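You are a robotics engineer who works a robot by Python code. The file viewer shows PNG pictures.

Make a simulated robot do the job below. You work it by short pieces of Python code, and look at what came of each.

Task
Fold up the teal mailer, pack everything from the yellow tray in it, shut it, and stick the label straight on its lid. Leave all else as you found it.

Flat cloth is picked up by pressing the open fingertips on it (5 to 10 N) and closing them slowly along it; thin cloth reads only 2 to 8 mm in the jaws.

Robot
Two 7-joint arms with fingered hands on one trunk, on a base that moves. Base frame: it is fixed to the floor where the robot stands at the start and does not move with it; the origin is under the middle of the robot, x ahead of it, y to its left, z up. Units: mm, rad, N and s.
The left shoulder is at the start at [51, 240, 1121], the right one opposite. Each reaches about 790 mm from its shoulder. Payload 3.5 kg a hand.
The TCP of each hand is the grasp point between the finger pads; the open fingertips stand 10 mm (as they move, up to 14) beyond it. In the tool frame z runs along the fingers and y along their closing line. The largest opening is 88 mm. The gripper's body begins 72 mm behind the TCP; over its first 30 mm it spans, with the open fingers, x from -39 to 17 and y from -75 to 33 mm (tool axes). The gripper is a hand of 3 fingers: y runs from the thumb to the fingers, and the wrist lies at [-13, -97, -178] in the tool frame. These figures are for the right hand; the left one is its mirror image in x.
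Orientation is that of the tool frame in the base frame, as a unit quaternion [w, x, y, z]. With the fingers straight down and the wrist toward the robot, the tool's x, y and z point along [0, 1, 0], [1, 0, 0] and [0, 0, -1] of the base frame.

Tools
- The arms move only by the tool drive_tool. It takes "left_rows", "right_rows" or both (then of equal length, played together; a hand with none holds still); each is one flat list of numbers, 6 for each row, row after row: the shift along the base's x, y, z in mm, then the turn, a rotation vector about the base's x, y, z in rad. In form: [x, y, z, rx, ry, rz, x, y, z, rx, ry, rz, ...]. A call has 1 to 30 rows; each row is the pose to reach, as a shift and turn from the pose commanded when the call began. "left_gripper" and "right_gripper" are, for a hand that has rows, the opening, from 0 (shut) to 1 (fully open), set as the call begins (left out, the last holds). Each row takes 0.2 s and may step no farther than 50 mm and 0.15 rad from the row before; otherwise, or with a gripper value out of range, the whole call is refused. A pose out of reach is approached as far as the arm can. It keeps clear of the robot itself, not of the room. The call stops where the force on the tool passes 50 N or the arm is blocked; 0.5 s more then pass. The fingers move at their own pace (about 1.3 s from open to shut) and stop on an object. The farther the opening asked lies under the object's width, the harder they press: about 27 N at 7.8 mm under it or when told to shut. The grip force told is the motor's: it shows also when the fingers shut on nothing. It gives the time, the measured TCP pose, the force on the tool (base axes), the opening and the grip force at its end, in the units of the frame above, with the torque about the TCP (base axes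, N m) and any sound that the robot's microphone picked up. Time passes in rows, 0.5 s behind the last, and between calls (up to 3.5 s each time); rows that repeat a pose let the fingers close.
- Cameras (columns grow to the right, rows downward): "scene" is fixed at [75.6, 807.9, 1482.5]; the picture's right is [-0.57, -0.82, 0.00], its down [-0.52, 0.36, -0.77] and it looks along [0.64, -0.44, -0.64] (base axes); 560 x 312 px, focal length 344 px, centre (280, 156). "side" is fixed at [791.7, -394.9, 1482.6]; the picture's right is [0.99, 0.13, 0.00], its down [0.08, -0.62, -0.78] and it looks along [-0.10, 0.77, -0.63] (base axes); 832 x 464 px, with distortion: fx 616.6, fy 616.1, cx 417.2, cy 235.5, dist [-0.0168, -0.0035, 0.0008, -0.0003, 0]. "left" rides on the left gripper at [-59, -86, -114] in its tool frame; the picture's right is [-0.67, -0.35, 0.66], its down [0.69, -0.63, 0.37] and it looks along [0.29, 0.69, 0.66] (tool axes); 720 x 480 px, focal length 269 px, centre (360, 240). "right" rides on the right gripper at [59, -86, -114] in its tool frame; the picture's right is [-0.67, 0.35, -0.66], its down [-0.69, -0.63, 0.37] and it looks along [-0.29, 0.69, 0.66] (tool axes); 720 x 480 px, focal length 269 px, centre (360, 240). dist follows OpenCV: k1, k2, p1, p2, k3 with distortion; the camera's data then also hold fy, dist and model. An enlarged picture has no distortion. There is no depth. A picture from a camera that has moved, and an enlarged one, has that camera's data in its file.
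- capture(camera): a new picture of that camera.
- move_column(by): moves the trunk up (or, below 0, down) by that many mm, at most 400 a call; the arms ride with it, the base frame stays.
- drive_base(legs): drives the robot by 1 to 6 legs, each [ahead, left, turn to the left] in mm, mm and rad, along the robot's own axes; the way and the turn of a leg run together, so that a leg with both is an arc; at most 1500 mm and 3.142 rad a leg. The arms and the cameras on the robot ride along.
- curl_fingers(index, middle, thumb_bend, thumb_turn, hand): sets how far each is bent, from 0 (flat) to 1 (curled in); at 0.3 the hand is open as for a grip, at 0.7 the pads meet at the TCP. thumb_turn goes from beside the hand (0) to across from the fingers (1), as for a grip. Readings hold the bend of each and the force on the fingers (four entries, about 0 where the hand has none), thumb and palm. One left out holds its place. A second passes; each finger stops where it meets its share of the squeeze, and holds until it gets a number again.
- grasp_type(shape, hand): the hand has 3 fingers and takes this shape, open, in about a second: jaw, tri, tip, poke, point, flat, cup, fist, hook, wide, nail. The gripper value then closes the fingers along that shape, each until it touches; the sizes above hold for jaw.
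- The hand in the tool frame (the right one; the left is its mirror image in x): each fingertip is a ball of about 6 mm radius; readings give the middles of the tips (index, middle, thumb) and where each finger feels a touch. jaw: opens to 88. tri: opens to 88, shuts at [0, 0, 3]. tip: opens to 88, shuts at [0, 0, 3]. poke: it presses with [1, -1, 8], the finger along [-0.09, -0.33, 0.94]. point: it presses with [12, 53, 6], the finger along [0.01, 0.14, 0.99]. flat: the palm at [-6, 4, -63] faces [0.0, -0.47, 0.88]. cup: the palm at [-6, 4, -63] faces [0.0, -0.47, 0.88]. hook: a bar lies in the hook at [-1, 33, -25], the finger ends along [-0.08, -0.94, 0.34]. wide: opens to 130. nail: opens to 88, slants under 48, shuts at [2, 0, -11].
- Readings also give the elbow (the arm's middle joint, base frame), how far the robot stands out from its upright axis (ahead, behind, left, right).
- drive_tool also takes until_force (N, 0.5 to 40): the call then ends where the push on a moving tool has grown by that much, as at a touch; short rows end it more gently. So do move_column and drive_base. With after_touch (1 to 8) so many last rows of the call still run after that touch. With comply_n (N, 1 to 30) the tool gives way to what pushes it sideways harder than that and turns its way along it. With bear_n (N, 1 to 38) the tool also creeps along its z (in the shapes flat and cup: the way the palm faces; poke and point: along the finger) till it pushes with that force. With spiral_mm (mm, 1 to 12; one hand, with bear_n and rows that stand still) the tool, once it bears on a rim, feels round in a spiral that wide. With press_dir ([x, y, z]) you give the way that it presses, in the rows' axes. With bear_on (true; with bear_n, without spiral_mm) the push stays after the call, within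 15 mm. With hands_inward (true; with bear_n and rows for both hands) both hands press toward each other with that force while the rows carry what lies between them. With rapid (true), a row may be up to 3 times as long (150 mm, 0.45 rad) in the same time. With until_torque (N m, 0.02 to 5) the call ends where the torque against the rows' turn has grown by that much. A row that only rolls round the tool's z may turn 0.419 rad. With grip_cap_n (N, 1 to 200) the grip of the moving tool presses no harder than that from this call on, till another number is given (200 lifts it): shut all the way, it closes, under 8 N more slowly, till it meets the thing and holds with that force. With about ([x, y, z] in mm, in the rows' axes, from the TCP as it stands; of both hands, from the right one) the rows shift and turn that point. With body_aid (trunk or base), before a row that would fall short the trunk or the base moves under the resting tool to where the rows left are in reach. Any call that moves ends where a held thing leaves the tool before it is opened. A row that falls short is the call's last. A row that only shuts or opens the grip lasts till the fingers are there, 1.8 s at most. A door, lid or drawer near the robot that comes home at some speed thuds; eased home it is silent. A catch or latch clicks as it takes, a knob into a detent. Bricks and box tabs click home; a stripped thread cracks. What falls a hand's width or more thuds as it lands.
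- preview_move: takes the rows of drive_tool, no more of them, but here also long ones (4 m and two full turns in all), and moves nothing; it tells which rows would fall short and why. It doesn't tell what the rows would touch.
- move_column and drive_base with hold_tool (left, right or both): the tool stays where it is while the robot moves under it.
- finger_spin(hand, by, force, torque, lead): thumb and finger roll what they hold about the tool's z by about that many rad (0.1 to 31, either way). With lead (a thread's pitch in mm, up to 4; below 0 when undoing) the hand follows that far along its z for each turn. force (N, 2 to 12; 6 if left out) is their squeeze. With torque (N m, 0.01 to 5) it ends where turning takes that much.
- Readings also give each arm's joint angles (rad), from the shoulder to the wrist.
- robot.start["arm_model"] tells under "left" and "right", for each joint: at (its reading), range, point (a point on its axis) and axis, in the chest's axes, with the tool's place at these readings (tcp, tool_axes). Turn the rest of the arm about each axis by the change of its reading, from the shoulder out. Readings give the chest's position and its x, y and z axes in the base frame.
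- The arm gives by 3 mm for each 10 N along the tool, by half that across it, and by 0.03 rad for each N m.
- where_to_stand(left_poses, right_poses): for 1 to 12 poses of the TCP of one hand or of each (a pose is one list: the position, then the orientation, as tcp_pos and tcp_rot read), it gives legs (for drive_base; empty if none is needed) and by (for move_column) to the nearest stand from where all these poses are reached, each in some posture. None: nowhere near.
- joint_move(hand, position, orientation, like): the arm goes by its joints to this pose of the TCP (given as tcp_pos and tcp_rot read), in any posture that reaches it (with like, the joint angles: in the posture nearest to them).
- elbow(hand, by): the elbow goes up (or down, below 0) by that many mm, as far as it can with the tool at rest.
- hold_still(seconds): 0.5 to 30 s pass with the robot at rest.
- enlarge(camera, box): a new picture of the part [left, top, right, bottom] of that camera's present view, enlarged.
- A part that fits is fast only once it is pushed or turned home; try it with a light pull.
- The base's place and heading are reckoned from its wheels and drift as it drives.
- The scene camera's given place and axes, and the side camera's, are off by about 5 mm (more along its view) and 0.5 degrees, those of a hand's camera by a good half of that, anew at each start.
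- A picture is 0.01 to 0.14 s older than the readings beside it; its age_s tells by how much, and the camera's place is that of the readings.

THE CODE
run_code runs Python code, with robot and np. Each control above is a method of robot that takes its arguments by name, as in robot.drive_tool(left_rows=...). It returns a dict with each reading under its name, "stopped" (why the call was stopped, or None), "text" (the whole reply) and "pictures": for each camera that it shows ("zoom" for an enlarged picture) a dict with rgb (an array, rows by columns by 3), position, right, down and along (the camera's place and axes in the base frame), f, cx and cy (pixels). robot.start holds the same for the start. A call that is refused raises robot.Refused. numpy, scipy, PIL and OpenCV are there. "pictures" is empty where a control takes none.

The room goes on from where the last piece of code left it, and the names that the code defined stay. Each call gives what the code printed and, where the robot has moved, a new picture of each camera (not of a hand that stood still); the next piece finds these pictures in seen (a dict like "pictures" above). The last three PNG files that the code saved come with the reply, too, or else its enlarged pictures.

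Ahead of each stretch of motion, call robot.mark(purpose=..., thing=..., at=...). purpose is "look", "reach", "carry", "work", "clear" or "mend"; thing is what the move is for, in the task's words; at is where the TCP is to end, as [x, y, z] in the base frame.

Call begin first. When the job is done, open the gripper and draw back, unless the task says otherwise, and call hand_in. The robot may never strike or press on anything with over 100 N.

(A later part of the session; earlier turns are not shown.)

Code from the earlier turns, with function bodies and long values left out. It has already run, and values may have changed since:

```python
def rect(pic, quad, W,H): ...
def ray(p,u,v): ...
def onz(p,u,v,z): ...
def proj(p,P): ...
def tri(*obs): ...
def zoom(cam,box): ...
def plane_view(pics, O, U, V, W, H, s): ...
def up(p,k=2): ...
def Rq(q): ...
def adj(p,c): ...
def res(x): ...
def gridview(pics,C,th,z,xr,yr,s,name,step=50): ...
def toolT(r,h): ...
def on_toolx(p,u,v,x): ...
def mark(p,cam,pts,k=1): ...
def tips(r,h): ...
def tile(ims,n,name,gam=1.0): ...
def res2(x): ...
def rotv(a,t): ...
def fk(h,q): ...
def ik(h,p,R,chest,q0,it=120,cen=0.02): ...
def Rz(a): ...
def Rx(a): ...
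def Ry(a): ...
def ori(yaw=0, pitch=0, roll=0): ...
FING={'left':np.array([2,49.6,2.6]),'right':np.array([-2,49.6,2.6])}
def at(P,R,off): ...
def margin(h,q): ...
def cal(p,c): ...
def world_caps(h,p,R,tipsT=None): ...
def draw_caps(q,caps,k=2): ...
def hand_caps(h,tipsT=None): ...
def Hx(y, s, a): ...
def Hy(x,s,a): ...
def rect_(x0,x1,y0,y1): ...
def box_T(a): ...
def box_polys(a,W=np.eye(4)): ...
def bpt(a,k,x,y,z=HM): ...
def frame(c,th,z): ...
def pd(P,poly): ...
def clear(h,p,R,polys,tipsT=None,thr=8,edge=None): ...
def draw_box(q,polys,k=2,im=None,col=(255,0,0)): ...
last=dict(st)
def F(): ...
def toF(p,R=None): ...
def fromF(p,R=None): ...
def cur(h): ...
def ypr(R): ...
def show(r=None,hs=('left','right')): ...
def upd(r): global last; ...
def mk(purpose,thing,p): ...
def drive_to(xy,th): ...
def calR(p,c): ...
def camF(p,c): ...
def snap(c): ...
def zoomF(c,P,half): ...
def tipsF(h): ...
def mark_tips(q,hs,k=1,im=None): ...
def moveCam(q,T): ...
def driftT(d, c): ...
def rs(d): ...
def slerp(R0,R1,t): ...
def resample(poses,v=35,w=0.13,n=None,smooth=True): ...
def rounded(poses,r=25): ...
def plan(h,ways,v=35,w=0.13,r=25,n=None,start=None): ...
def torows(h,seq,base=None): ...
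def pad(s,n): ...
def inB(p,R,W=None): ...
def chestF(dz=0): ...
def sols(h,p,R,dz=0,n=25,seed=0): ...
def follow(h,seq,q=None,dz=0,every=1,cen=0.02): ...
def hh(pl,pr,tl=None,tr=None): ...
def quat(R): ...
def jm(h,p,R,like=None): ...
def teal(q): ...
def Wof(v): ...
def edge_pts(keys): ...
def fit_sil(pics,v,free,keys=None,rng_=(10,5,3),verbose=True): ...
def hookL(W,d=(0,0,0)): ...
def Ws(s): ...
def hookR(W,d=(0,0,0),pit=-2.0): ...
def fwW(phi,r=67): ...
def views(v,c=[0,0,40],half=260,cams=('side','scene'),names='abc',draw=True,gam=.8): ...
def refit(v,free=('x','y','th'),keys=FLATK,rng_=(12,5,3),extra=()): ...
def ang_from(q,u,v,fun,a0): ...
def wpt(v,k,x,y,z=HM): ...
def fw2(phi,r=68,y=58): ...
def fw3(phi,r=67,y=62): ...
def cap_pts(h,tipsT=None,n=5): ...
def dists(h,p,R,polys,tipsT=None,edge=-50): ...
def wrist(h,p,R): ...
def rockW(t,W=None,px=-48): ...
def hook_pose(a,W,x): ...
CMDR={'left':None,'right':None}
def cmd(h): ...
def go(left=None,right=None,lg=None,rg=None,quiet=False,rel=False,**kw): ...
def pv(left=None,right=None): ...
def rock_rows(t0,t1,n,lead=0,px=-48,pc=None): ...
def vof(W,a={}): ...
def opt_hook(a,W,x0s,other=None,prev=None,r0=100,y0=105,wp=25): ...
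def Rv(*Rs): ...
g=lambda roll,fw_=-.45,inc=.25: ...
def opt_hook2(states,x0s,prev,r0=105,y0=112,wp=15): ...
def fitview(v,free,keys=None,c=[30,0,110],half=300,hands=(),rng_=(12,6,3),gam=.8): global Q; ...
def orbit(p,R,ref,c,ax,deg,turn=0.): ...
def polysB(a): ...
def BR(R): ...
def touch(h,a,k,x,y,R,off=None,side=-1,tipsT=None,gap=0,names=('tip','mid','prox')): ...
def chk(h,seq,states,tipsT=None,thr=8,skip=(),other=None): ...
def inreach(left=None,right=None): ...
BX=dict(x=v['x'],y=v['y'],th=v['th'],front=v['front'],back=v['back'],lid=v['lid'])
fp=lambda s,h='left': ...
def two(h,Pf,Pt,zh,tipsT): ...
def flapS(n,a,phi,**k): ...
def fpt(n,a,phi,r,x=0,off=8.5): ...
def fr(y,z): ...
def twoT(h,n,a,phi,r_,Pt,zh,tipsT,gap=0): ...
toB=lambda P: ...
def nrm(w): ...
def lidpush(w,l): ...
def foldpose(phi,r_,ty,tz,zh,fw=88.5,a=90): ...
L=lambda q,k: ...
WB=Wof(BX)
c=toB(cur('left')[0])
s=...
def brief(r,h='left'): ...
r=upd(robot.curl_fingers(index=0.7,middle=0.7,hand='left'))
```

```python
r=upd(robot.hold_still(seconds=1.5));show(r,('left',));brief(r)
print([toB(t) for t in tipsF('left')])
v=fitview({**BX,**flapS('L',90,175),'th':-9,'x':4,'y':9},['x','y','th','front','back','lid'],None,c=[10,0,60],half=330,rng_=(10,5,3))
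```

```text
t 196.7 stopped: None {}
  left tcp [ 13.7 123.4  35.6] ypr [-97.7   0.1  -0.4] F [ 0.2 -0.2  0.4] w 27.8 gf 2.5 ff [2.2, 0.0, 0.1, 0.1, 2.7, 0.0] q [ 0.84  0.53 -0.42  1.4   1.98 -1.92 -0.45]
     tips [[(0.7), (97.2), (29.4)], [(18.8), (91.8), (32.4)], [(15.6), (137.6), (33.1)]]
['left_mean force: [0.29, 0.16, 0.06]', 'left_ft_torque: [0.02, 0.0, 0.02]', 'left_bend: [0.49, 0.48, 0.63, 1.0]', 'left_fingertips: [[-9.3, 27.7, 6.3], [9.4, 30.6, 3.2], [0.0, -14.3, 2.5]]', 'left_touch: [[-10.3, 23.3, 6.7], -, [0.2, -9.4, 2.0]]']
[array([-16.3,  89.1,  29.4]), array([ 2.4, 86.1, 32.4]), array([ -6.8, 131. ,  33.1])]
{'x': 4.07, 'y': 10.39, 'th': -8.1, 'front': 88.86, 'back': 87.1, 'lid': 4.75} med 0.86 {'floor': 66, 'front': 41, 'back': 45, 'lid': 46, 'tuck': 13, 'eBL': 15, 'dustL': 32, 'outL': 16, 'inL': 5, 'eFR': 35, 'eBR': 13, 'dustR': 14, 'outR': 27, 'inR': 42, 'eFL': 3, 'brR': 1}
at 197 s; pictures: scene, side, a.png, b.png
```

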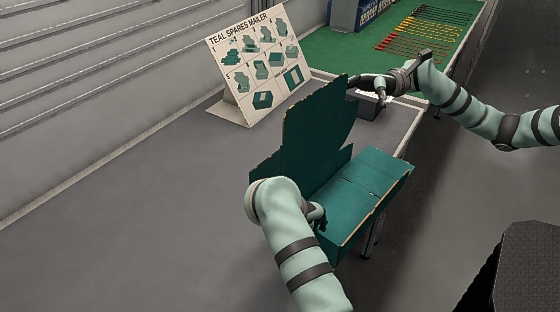

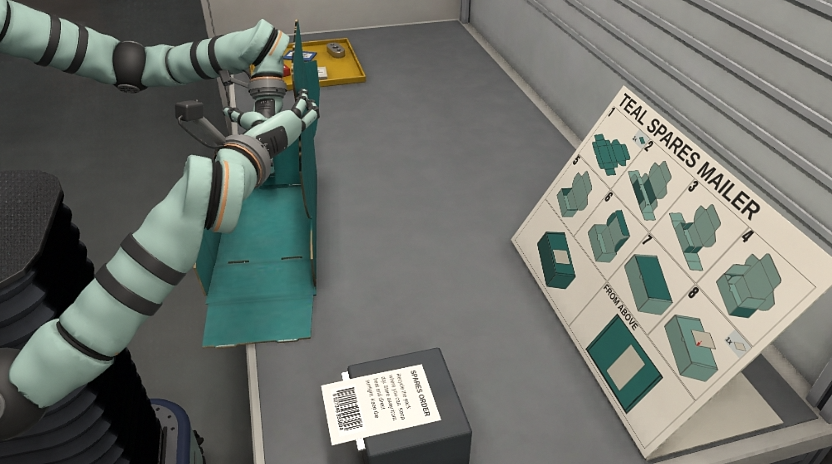

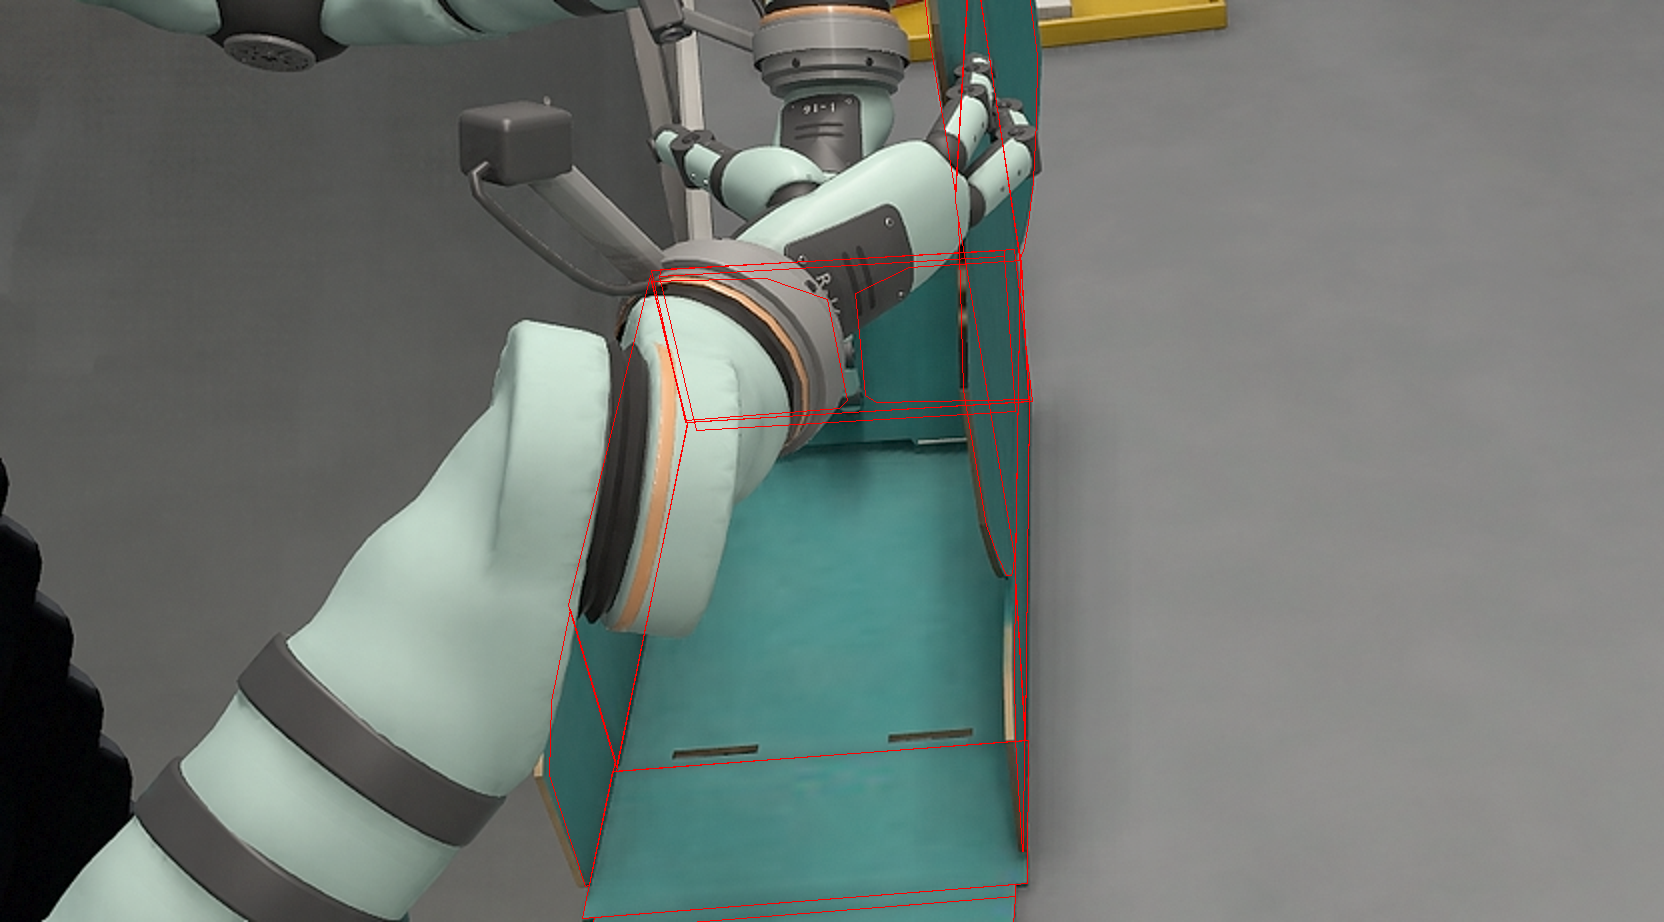

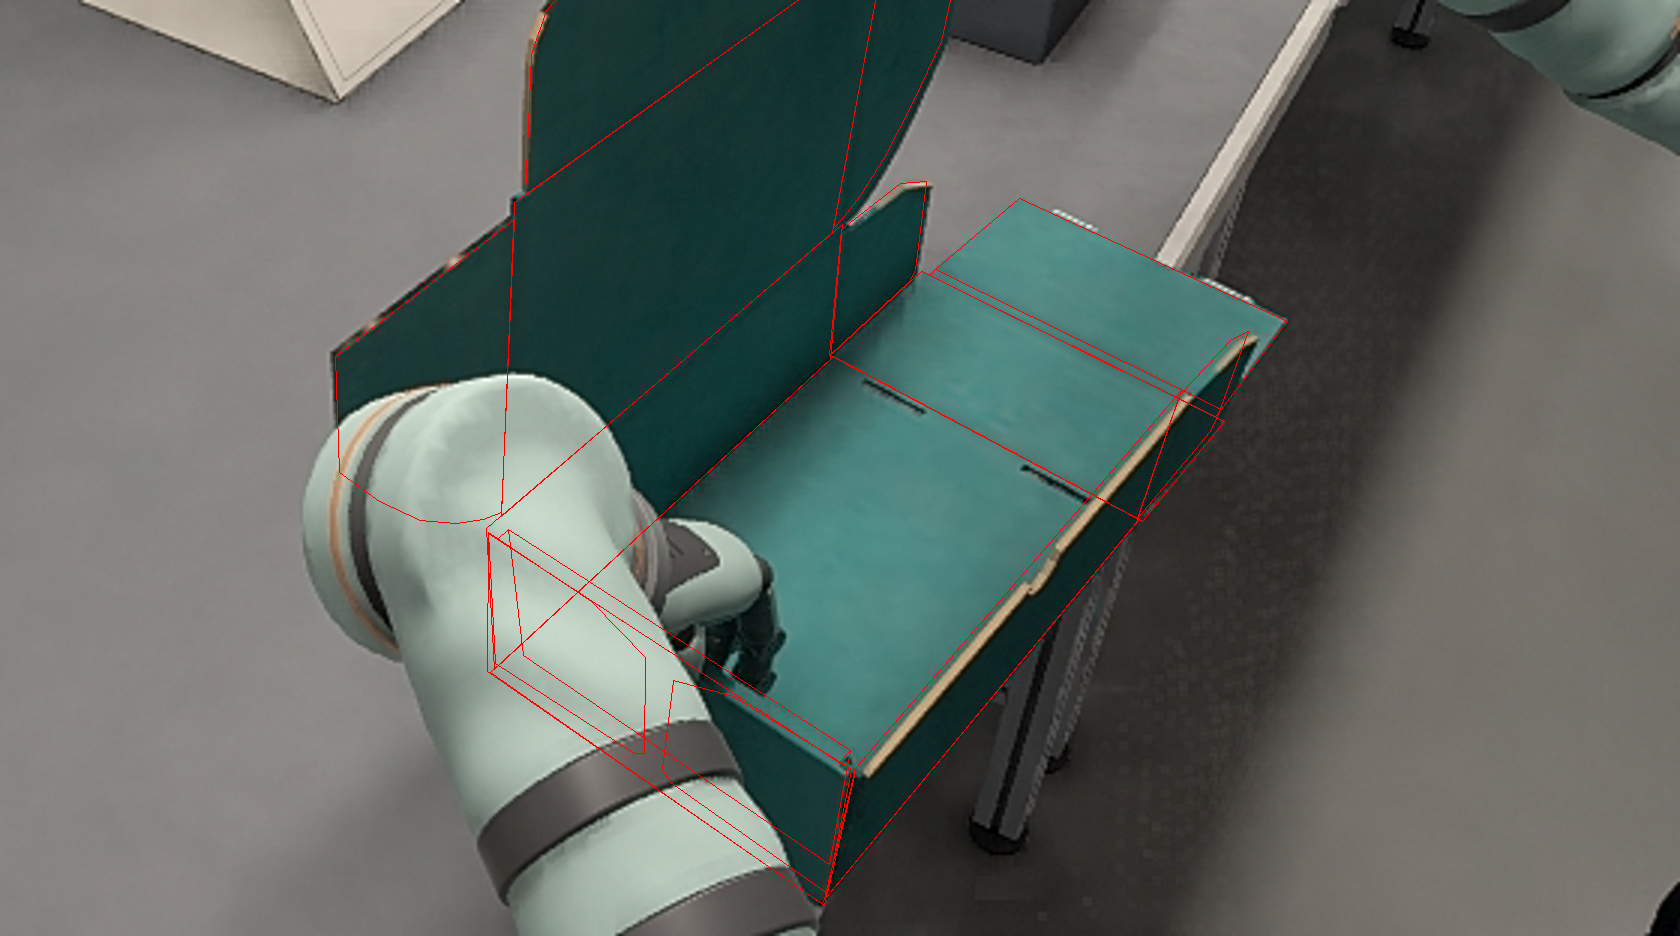

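```python
r=upd(robot.drive_tool(left_rows=[0,0,0,0,0,0],left_gripper=0,grip_cap_n=200));show(r,('left',));brief(r)
print([toB(t) for t in tipsF('left')])
```

```text
t 197.4 stopped: None {}
  left tcp [ 13.6 123.   35.9] ypr [-97.9   0.1  -0.4] F [ 0.2 -0.4  0.6] w 25.3 gf 0.0 ff [2.0, 0.1, 0.0, 0.0, 1.6, 0.0] q [ 0.84  0.53 -0.42  1.4   1.99 -1.92 -0.45]
     tips [[(5.2), (106.9), (32.1)], [(19.5), (100.0), (32.8)], [(17.2), (142.5), (32.9)]]
['left_mean force: [-0.05, -0.07, 0.18]', 'left_ft_torque: [0.03, 0.01, -0.02]', 'left_bend: [0.59, 0.54, 0.58, 1.0]', 'left_fingertips: [[-6.1, 17.1, 3.8], [9.0, 22.0, 3.0], [0.9, -19.8, 2.9]]', 'left_touch: [[-7.0, 13.0, 5.2], -, [1.0, -14.8, 3.3]]']
[array([-13.1,  99.2,  32.1]), array([ 2. , 94.2, 32.8]), array([ -5.8, 136.1,  32.9])]
at 197 s; pictures: scene, side
```

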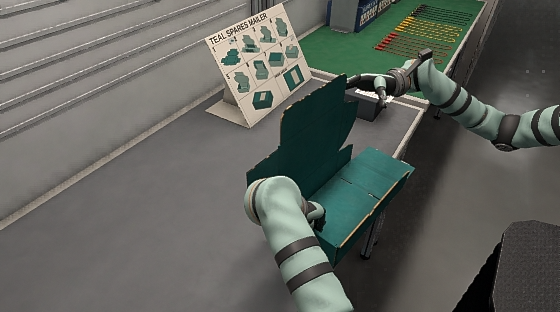

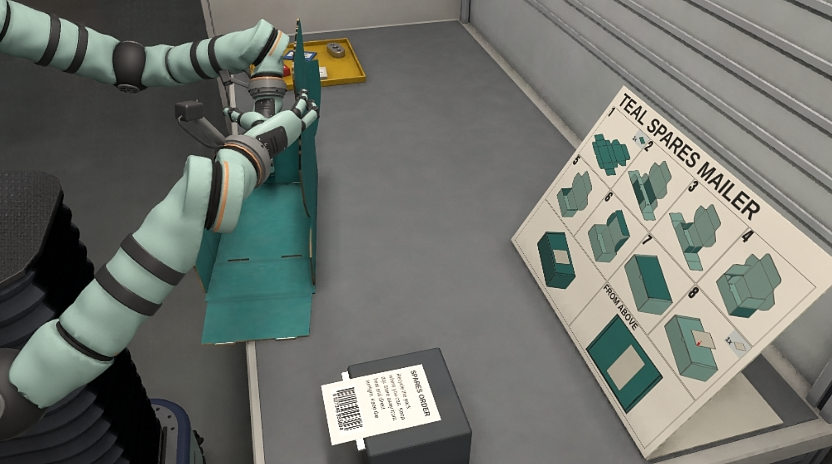

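```python
r=upd(robot.hold_still(seconds=1.5));show(r,('left',));brief(r)
print([toB(t) for t in tipsF('left')])
```

```text
t 198.9 stopped: None {}
  left tcp [ 13.7 123.3  35.5] ypr [-97.7   0.2  -0.4] F [ 0.1  0.1 -0.9] w 11.8 gf 27.0 ff [15.5, 4.5, 0.1, 0.1, 19.9, 0.1] q [ 0.84  0.53 -0.42  1.4   1.98 -1.92 -0.45]
     tips [[(7.2), (116.9), (33.5)], [(21.6), (113.1), (33.6)], [(14.8), (131.8), (35.5)]]
['left_mean force: [0.31, -0.15, 0.34]', 'left_ft_torque: [-0.05, -0.01, 0.01]', 'left_bend: [0.7, 0.7, 0.64, 1.0]', 'left_fingertips: [[-5.6, 7.2, 2.0], [9.2, 9.0, 1.8], [-0.1, -8.6, -0.1]]', 'left_touch: [[-5.1, 4.1, 2.4], [9.3, 5.3, 0.7], [0.0, -5.3, 0.1]]']
[array([-12.4, 109.4,  33.5]), array([  2.4, 107.6,  33.6]), array([ -6.8, 125.2,  35.5])]
at 199 s; pictures: scene, left, side
```

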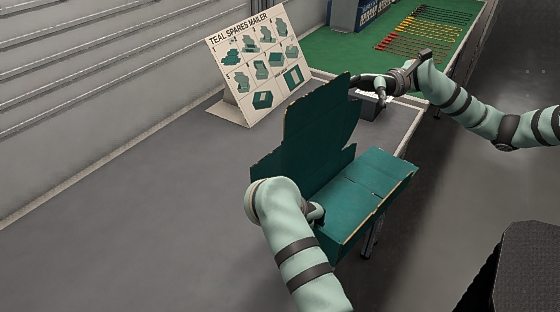

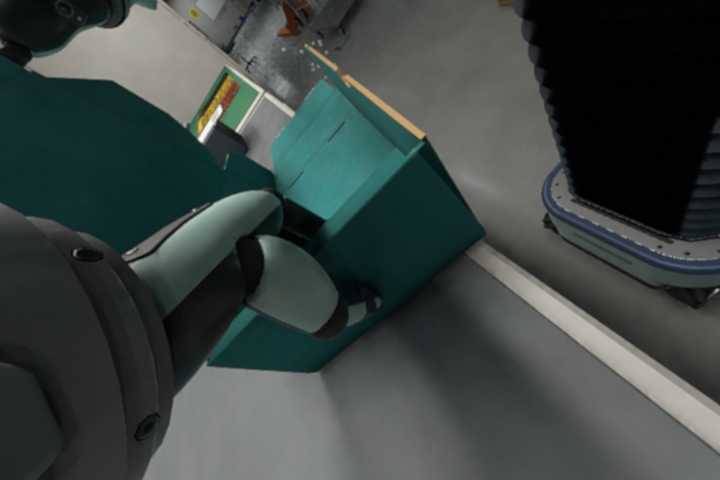

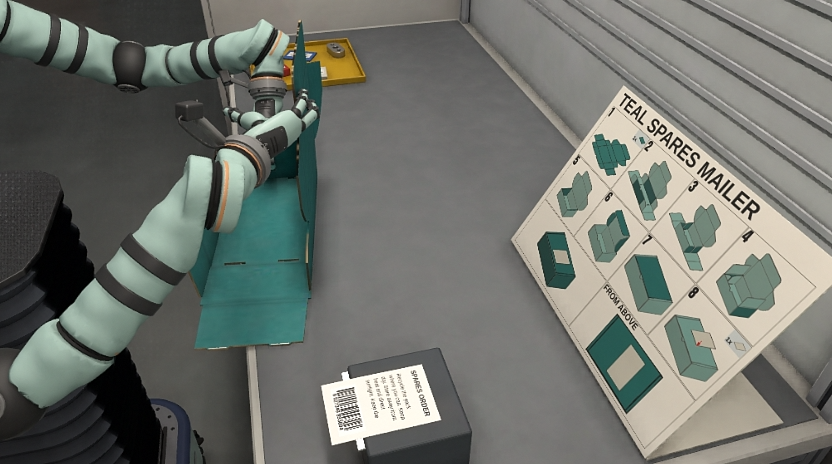

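```python
v=dict(v);v.update(th=-11,x=-1,y=8,front=86,**flapS('L',90,180))
qs=zoomF('side',[20,-30,70],480);qc=zoomF('scene',[20,0,70],330)
v=fit_sil([qs,qc],v,['x','y','th','front','back','lid'],['floor','outR','inR','eFR','back','lid','tuck','dustL','dustR','eBR','front'],(14,8,4,3))
BX.update({k:v[k] for k in('x','y','th','front','back','lid')},**flapS('L',90,180));WB=Wof(BX);WI=np.linalg.inv(WB)
draw_box(qc,polysB({}),3,up(qc,3).point(lambda a:int(255*(a/255)**.7))).save('a.png')
c=inB([0,112,10],np.eye(3))[0]
q=zoomF('right',c,110);up(q,2).point(lambda a:int(255*(a/255)**.5)).save('b.png')
q=zoomF('side',c,100);up(q,2).point(lambda a:int(255*(a/255)**.5)).save('c.png')
print([toB(t) for t in tipsF('left')])
```

```text
{'x': 1.4, 'y': 6.11, 'th': -9.64, 'front': 85.98, 'back': 87.67, 'lid': 2.27} med 0.78 {'floor': 69, 'outR': 23, 'inR': 87, 'eFR': 26, 'back': 49, 'lid': 28, 'tuck': 37, 'dustL': 44, 'dustR': 18, 'eBR': 15, 'front': 42}
[array([-12.8, 110.2,  33.5]), array([  2. , 108.9,  33.6]), array([ -7.9, 126.2,  35.5])]
at 199 s; pictures: a.png, b.png, c.png
```

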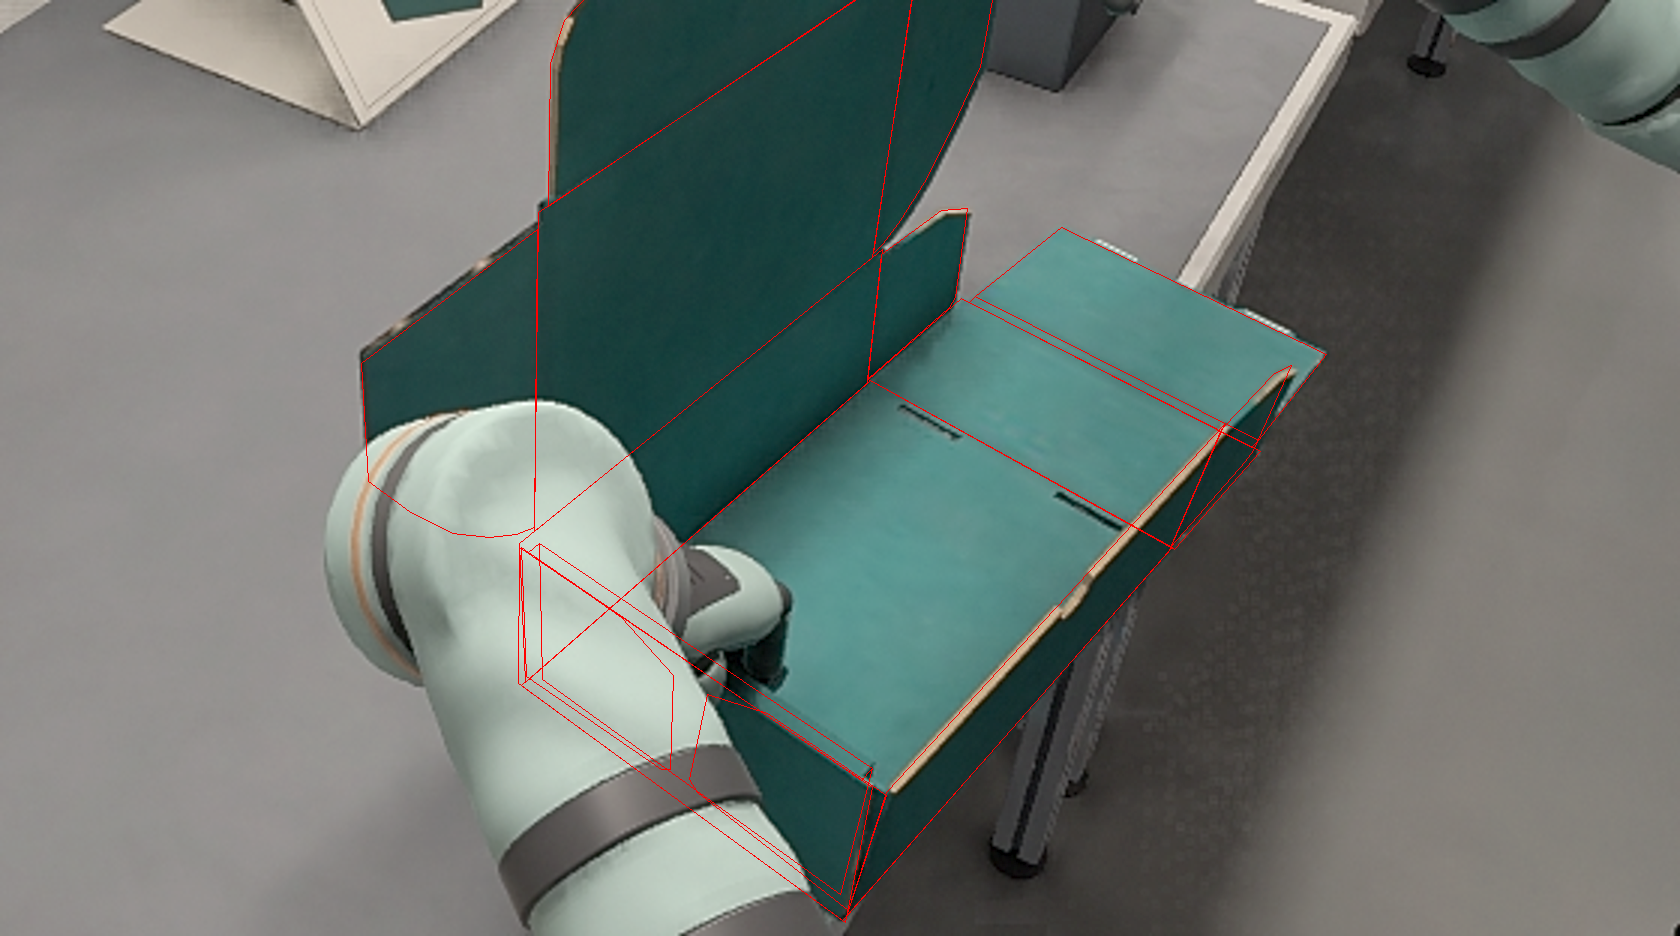

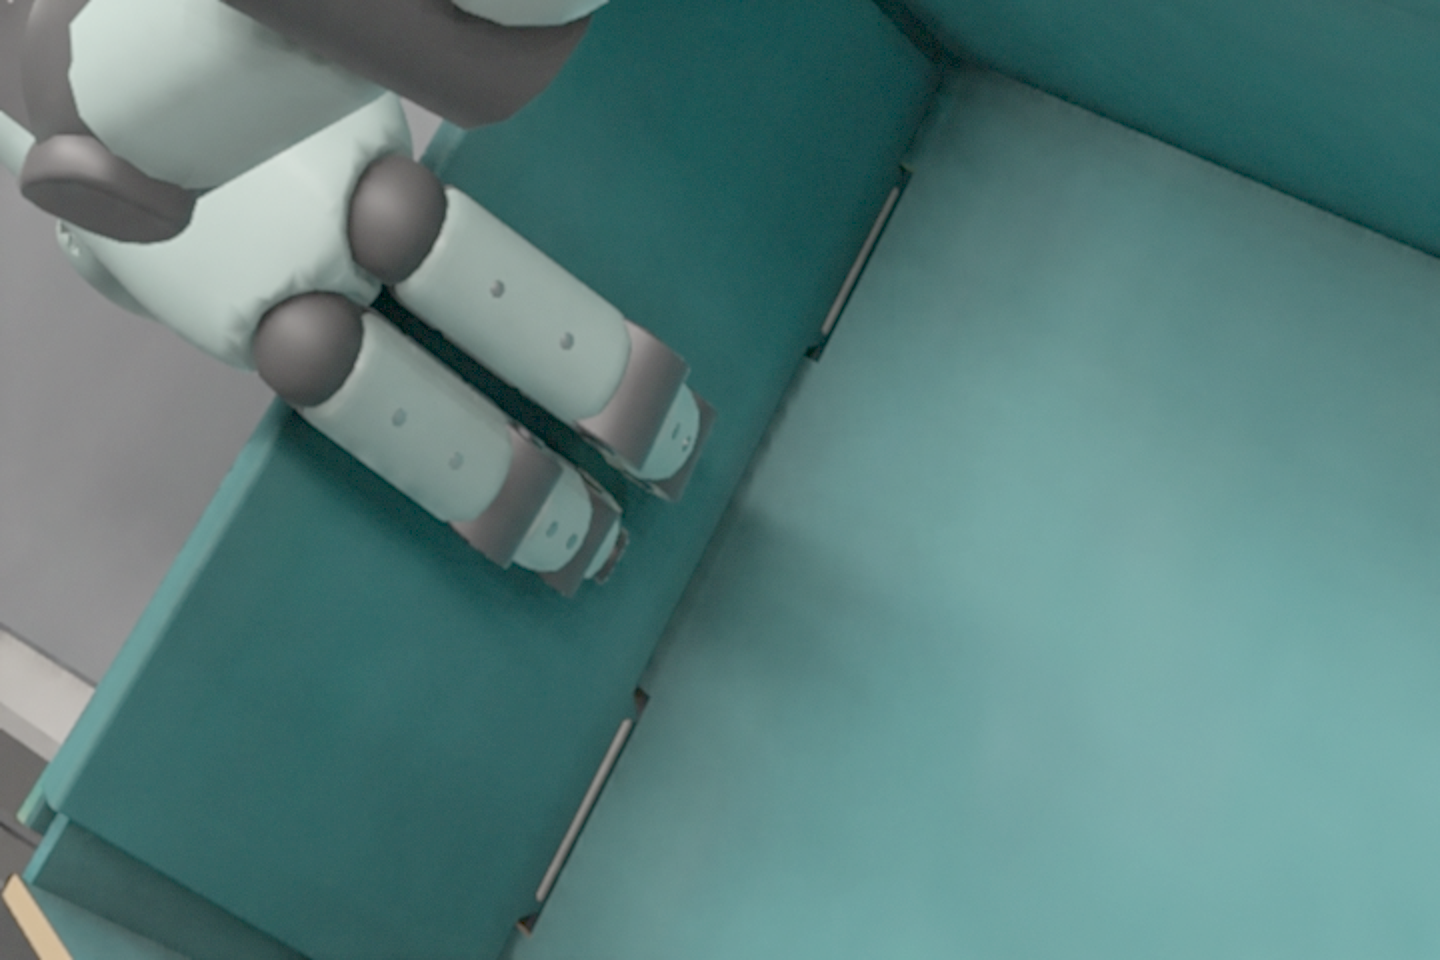

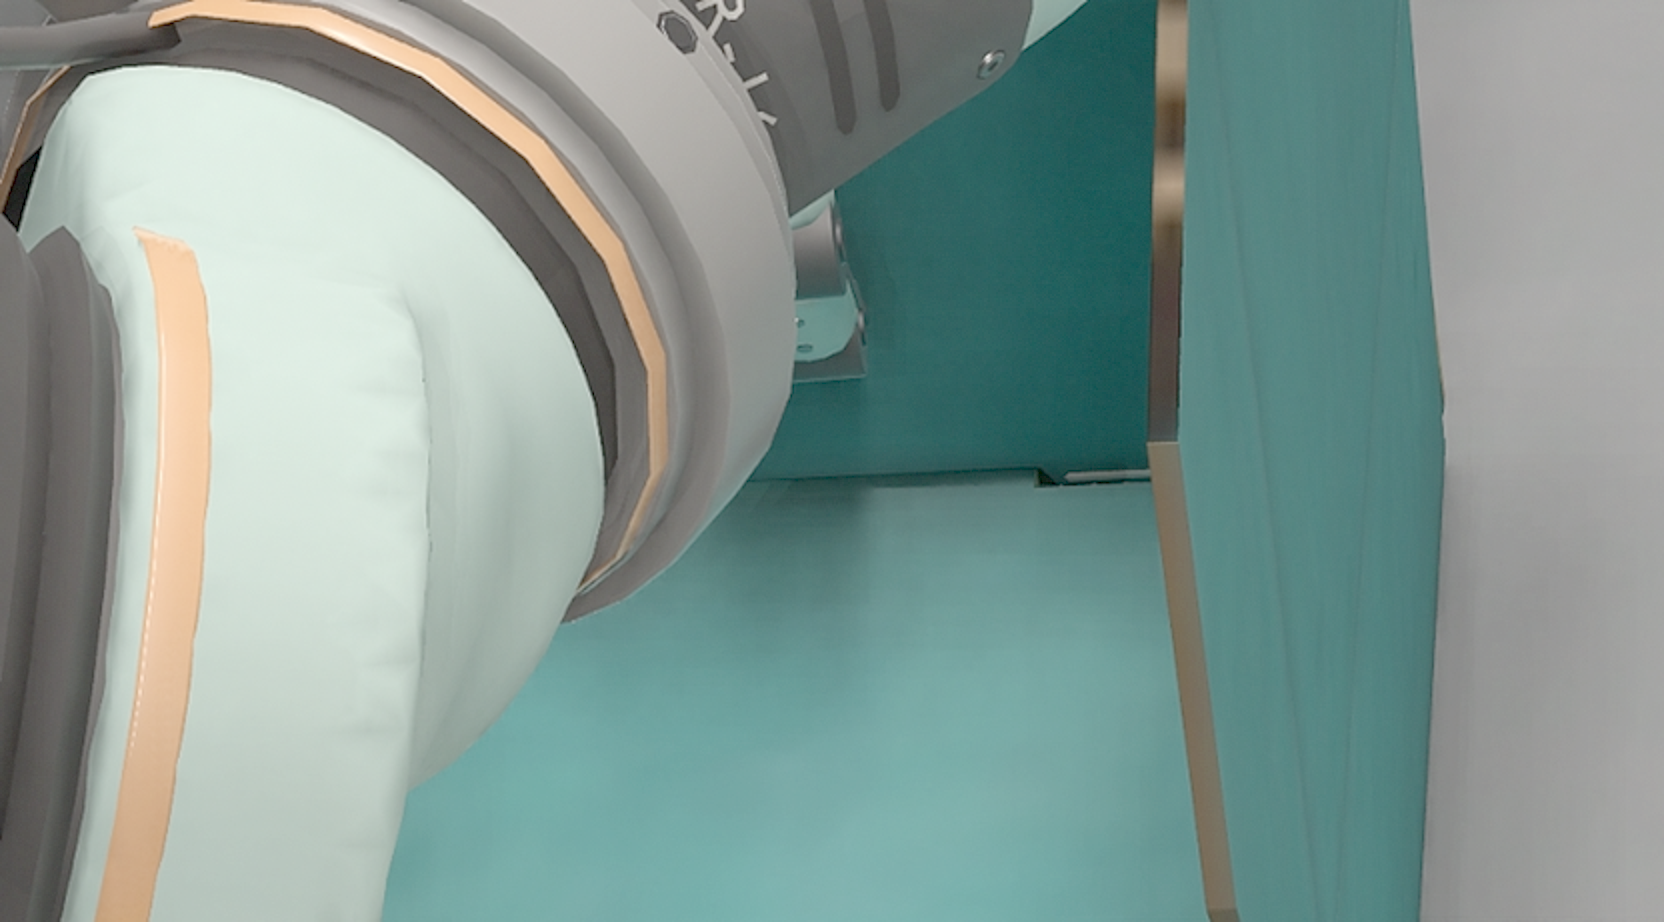

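```python
mk('work','left wall tabs of the teal mailer',cur('left')[0]-[0,0,12])
r=upd(robot.drive_tool(left_rows=[0,0,0,0,0,0]*4,left_gripper=0,grip_cap_n=10,bear_n=20));CMDR['left']=None;show(r,('left',));brief(r)
q=zoomF('right',c,110);up(q,2).point(lambda a:int(255*(a/255)**.5)).save('b.png')
q=zoomF('side',c,100);up(q,2).point(lambda a:int(255*(a/255)**.5)).save('c.png')
```

```text
t 200.2 stopped: None {'heard': 'click, click'}
  left tcp [ 13.5 123.3  25.1] ypr [-97.9   0.2  -0.1] F [-0.1  0.5  6.8] w 11.7 gf 10.2 ff [5.4, 1.1, 0.0, 0.0, 6.9, 0.1] q [ 0.83  0.52 -0.42  1.38  1.96 -1.9  -0.48]
     tips [[(7.0), (116.9), (23.1)], [(21.4), (114.1), (24.4)], [(14.9), (133.5), (24.9)]]
['left_mean force: [-0.93, 0.43, 8.14]', 'left_ft_torque: [0.04, 0.0, 0.03]', 'left_bend: [0.7, 0.7, 0.64, 1.0]', 'left_fingertips: [[-5.6, 7.2, 2.0], [9.1, 8.0, 0.7], [0.0, -10.3, 0.1]]', 'left_touch: [[-4.5, 3.8, 2.9], [8.4, 3.9, 0.9], [0.5, -5.6, 0.8]]', 'heard: click, click']
at 200 s; pictures: scene, left, side, b.png, c.png
```

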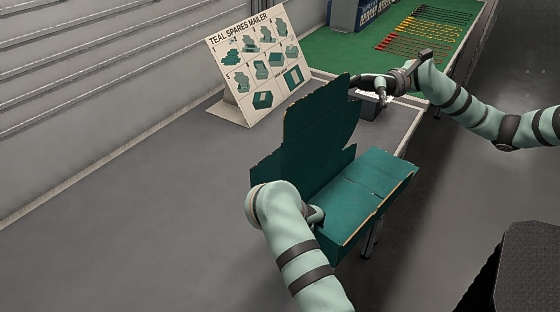

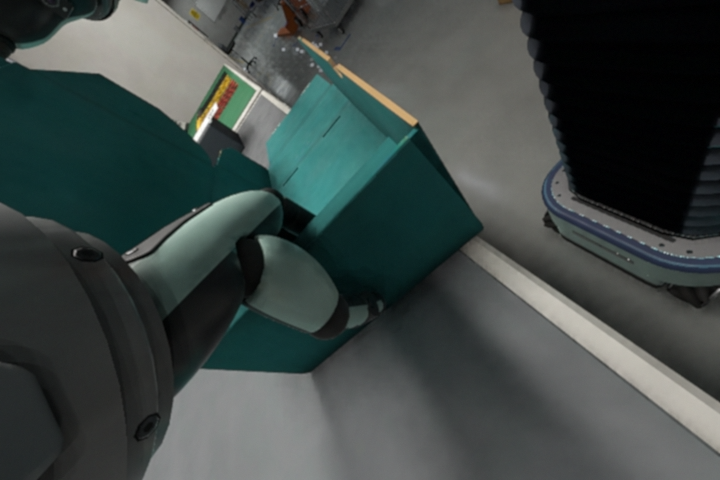

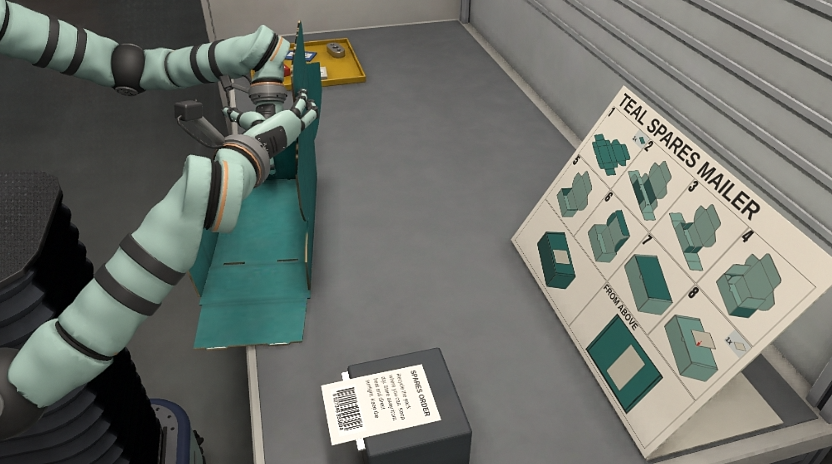

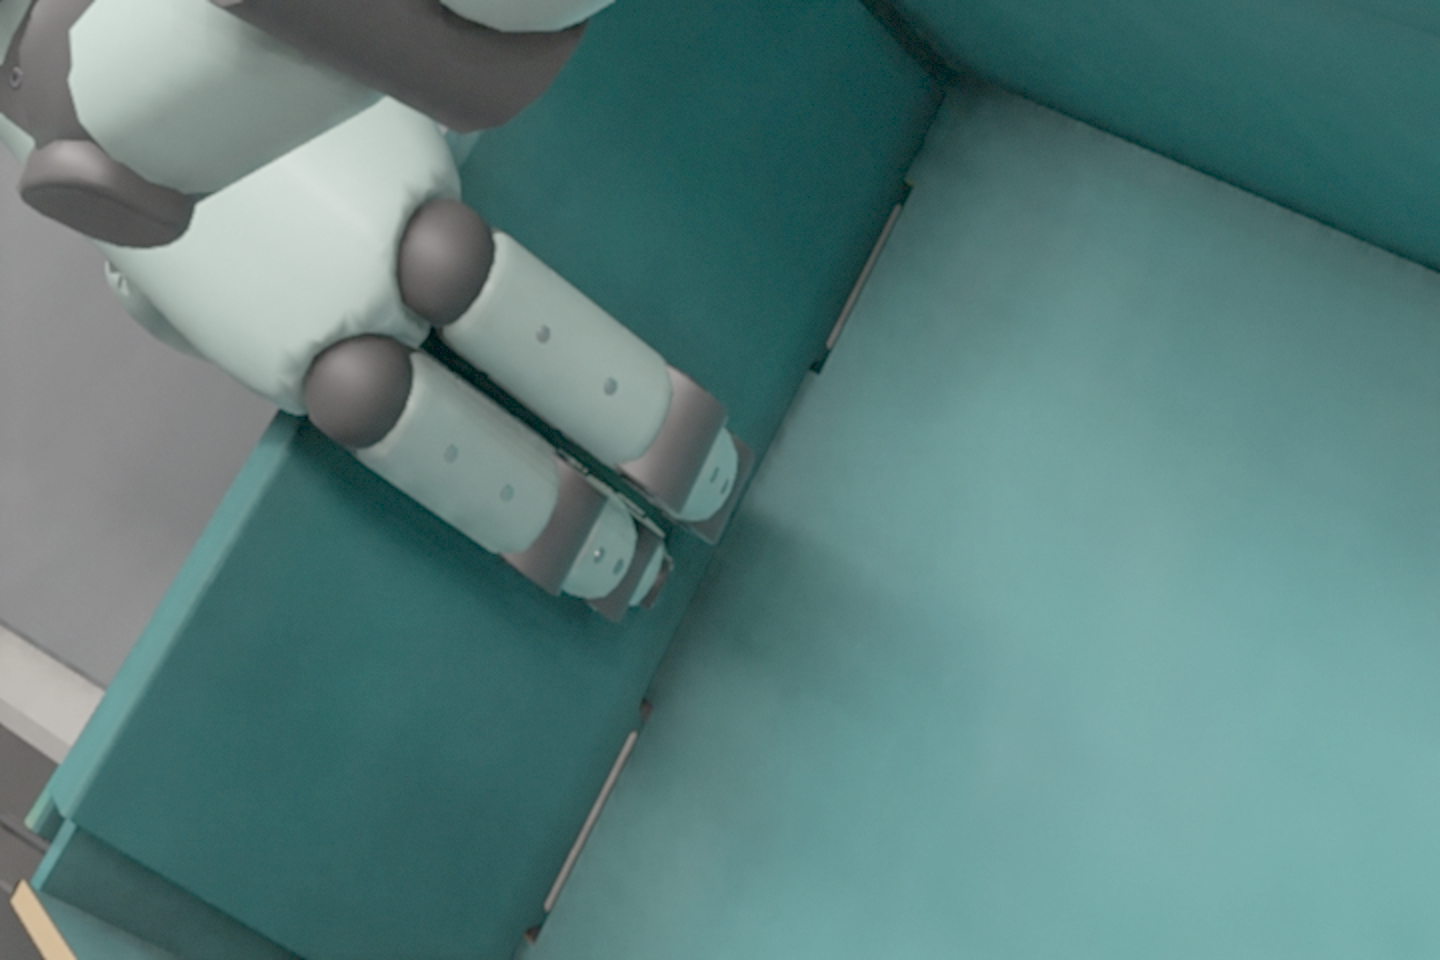

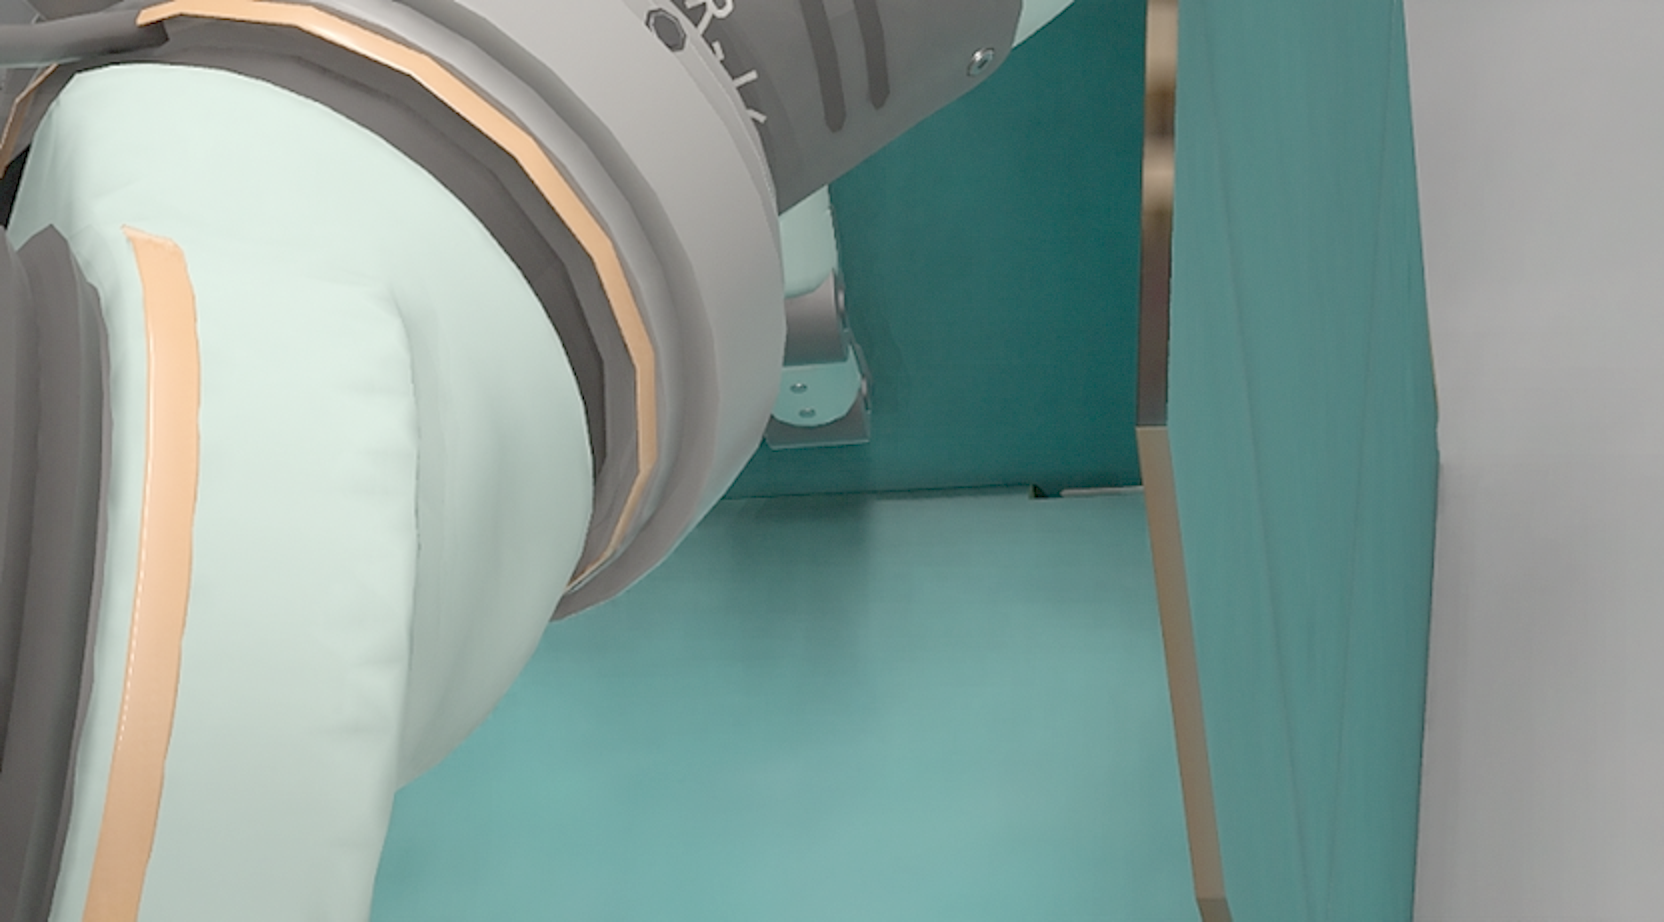

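```python
mk('work','left wall of the teal mailer (hold it down)',cur('left')[0]-[0,0,4])
r=upd(robot.drive_tool(left_rows=[0,0,0,0,0,0]*3,left_gripper=0,grip_cap_n=14,bear_n=22,bear_on=True));CMDR['left']=None;show(r,('left',));brief(r)
qs=zoomF('side',[20,-30,70],480);qc=zoomF('scene',[20,0,70],330)
KR=['floor','outR','inR','eFR','back','lid','tuck','dustL','dustR','eBR','front']
v=fit_sil([qs,qc],{**BX},['x','y','th','front','back','lid'],KR,(6,3))
def setB(v,*ks):
    global WB,WI
    BX.update({k:v[k] for k in('x','y','th')+ks});WB=Wof(BX);WI=np.linalg.inv(WB)
setB(v,'front','back','lid')
RT=np.array(last['right_fingertips']);FR=FING['right']
mo=lambda o:BR(ori(-o[0],o[1],-o[2]))
spec=[(0,85,(0,-16,-42),34,60),(15,88,(-3,-16,-42),34,58),(30,89,(-7,-15,-41),35,56),(50,89,(-12,-12,-39),36,55),(70,88,(-17,-9,-37),37,54),(90,86,(-22,-6,-35),38,54),(108,85,(-27,-3,-34),38,54),(128,84,(-32,0,-34),38,54)]
E1=[];S1=[]
for e,b,o,s_,r_ in spec:
    a=dict(back=b,eBR=e,lid=1);E1.append(touch('right',a,'eBR',77+s_,-117.3-r_,mo(o),tipsT=RT));S1.append(a)
chk('right',E1,S1,RT,12)
spec=[(0,85,(-18,18,-35),38,58),(15,88,(-18,18,-35),38,57),(30,89,(-18,18,-35),38,56),(50,89,(-18,17,-34),38,55),(70,88,(-18,16,-33),38,54),(90,86,(-18,14,-32),38,54),(108,85,(-18,12,-32),38,54),(128,84,(-18,10,-34),38,54)]
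E2=[];S2=[]
for e,b,o,s_,r_ in spec:
    a=dict(front=b,eFR=e,eBR=67,back=85);E2.append(touch('right',a,'eFR',-77-s_,-117.3-r_,mo(o),tipsT=RT));S2.append(a)
chk('right',E2,S2,RT,12)
print([toB(p+R@FR) for p,R in E1]);print([toB(p+R@FR) for p,R in E2])
```

```text
t 201.1 stopped: None {}
  left tcp [ 12.3 123.7  20.3] ypr [-97.9   0.2  -0.1] F [-1.  -1.  14.2] w 10.0 gf 13.9 ff [9.5, 3.8, 0.0, 0.1, 12.7, 0.0] q [ 0.82  0.51 -0.42  1.37  1.95 -1.89 -0.5 ]
     tips [[(7.7), (118.0), (17.8)], [(19.5), (115.4), (21.2)], [(14.7), (133.3), (19.2)]]
['left_mean force: [-0.63, -0.03, 12.02]', 'left_ft_torque: [0.02, 0.04, 0.04]', 'left_bend: [0.7, 0.71, 0.65, 1.0]', 'left_fingertips: [[-3.7, 6.2, 2.5], [8.3, 7.2, -0.9], [1.1, -9.9, 1.0]]', 'left_touch: [[-4.3, 3.6, 3.0], [9.3, 3.4, 0.0], [0.7, -5.8, 0.7]]']
{'x': 0.41, 'y': 6.63, 'th': -9.65, 'front': 87.13, 'back': 87.21, 'lid': 2.82} med 0.75 {'floor': 69, 'outR': 23, 'inR': 86, 'eFR': 27, 'back': 48, 'lid': 31, 'tuck': 39, 'dustL': 46, 'dustR': 18, 'eBR': 14, 'front': 41}
0 [  10. -184.   48.] [ -9.6 -16.   42. ] {'eBR:tip0': -0.2, 'eBR:mid0': 0.2, 'eBR:tip1': 1.2, 'eBR:prox0': 3.4, 'eBR:mid1': 9.1} 
1 [  -6. -183.   49.] [ -6.7 -16.   42. ] {'eBR:tip0': -0.1, 'eBR:tip1': 3.6, 'eBR:mid0': 4.1, 'eBR:prox0': 9.4} 
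2 [ -18. -178.   50.] [ -2.7 -15.   41. ] {'eBR:tip0': -0.2, 'eBR:mid0': 6.2, 'eBR:tip1': 6.2} 
3 [ -32. -169.   49.] [  2.3 -12.   39. ] {'eBR:tip0': -0.2, 'eBR:mid0': 7.2, 'eBR:tip1': 9.0} 
4 [ -40. -155.   49.] [ 7.4 -9.  37. ] {'eBR:tip0': -0.1, 'eBR:mid0': 7.1, 'eBR:tip1': 10.4, 'eFR:ttip': 11.5} 
5 [ -43. -139.   51.] [12.3 -6.  35. ] {'eBR:tip0': -0.0, 'eBR:mid0': 6.3, 'eFR:ttip': 6.9, 'eBR:tip1': 9.7} 
6 [ -40. -123.   49.] [17.3 -3.  34. ] {'eBR:tip0': -0.2, 'eBR:mid0': 5.0, 'eBR:tip1': 6.8, 'eBR:mid1': 7.9, 'eFR:ttip': 8.9} 
7 [ -28. -107.   47.] [22.4  0.  34. ] {'eBR:mid1': -0.2, 'eBR:tip0': -0.2, 'eBR:tip1': 0.8, 'eBR:mid0': 3.5, 'eBR:prox1': 7.4} 
0 [-172. -148.   29.] [ 8.4 18.  35. ] {'eFR:mid1': -0.2, 'eFR:tip1': 0.8, 'eFR:tip0': 9.4, 'eFR:mid0': 10.7, 'eFR:prox1': 10.9} 
1 [-151. -152.   30.] [ 8.4 18.  35. ] {'eFR:mid1': -0.1, 'eFR:tip1': 0.9, 'eFR:tip0': 4.0, 'eFR:mid0': 8.1} 
2 [-133. -149.   30.] [ 8.4 18.  35. ] {'eFR:tip0': -0.1, 'eFR:mid1': 1.3, 'eFR:tip1': 1.3, 'eFR:mid0': 6.0} 
3 [-117. -143.   31.] [ 8.3 17.  34. ] {'eFR:tip0': -0.2, 'eFR:tip1': 4.9, 'eFR:mid0': 7.2, 'eFR:mid1': 8.0} 
4 [-104. -132.   33.] [ 8.4 16.  33. ] {'eFR:tip0': -0.0, 'eFR:mid0': 7.6, 'eFR:tip1': 8.2} 
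5 [ -96. -118.   36.] [ 8.4 14.  32. ] {'eFR:tip0': -0.1, 'eFR:mid0': 6.9, 'eFR:tip1': 10.3} 
6 [ -93. -102.   39.] [ 8.4 12.  32. ] {'eFR:tip0': -0.2, 'eFR:mid0': 6.1, 'eFR:tip1': 10.9} 
7 [-95. -83.  41.] [ 8.4 10.  34. ] {'eFR:tip0': -0.1, 'eFR:mid0': 5.3, 'eFR:tip1': 10.0} 
[array([  87.9, -177.3,   34.6]), array([  72.1, -175.7,   35.6]), array([  58.7, -171. ,   36.7]), array([  43.2, -161.8,   38. ]), array([  31.9, -147.8,   40. ]), array([  25.8, -129.8,   43.1]), array([  25.8, -111.1,   44. ]), array([ 33.3, -90.9,  44.2])]
[array([ -95.5, -175.3,   37.9]), array([ -74.2, -175.2,   39.5]), array([ -56.8, -169.9,   39.8]), array([ -42. , -160.3,   40. ]), array([ -31.6, -146.8,   41. ]), array([ -25.8, -130. ,   43.1]), array([ -25.1, -113. ,   44.1]), array([-31. , -93.9,  44.4])]
at 201 s; pictures: scene, left, side, 361_zoom.png, 362_zoom.png
```

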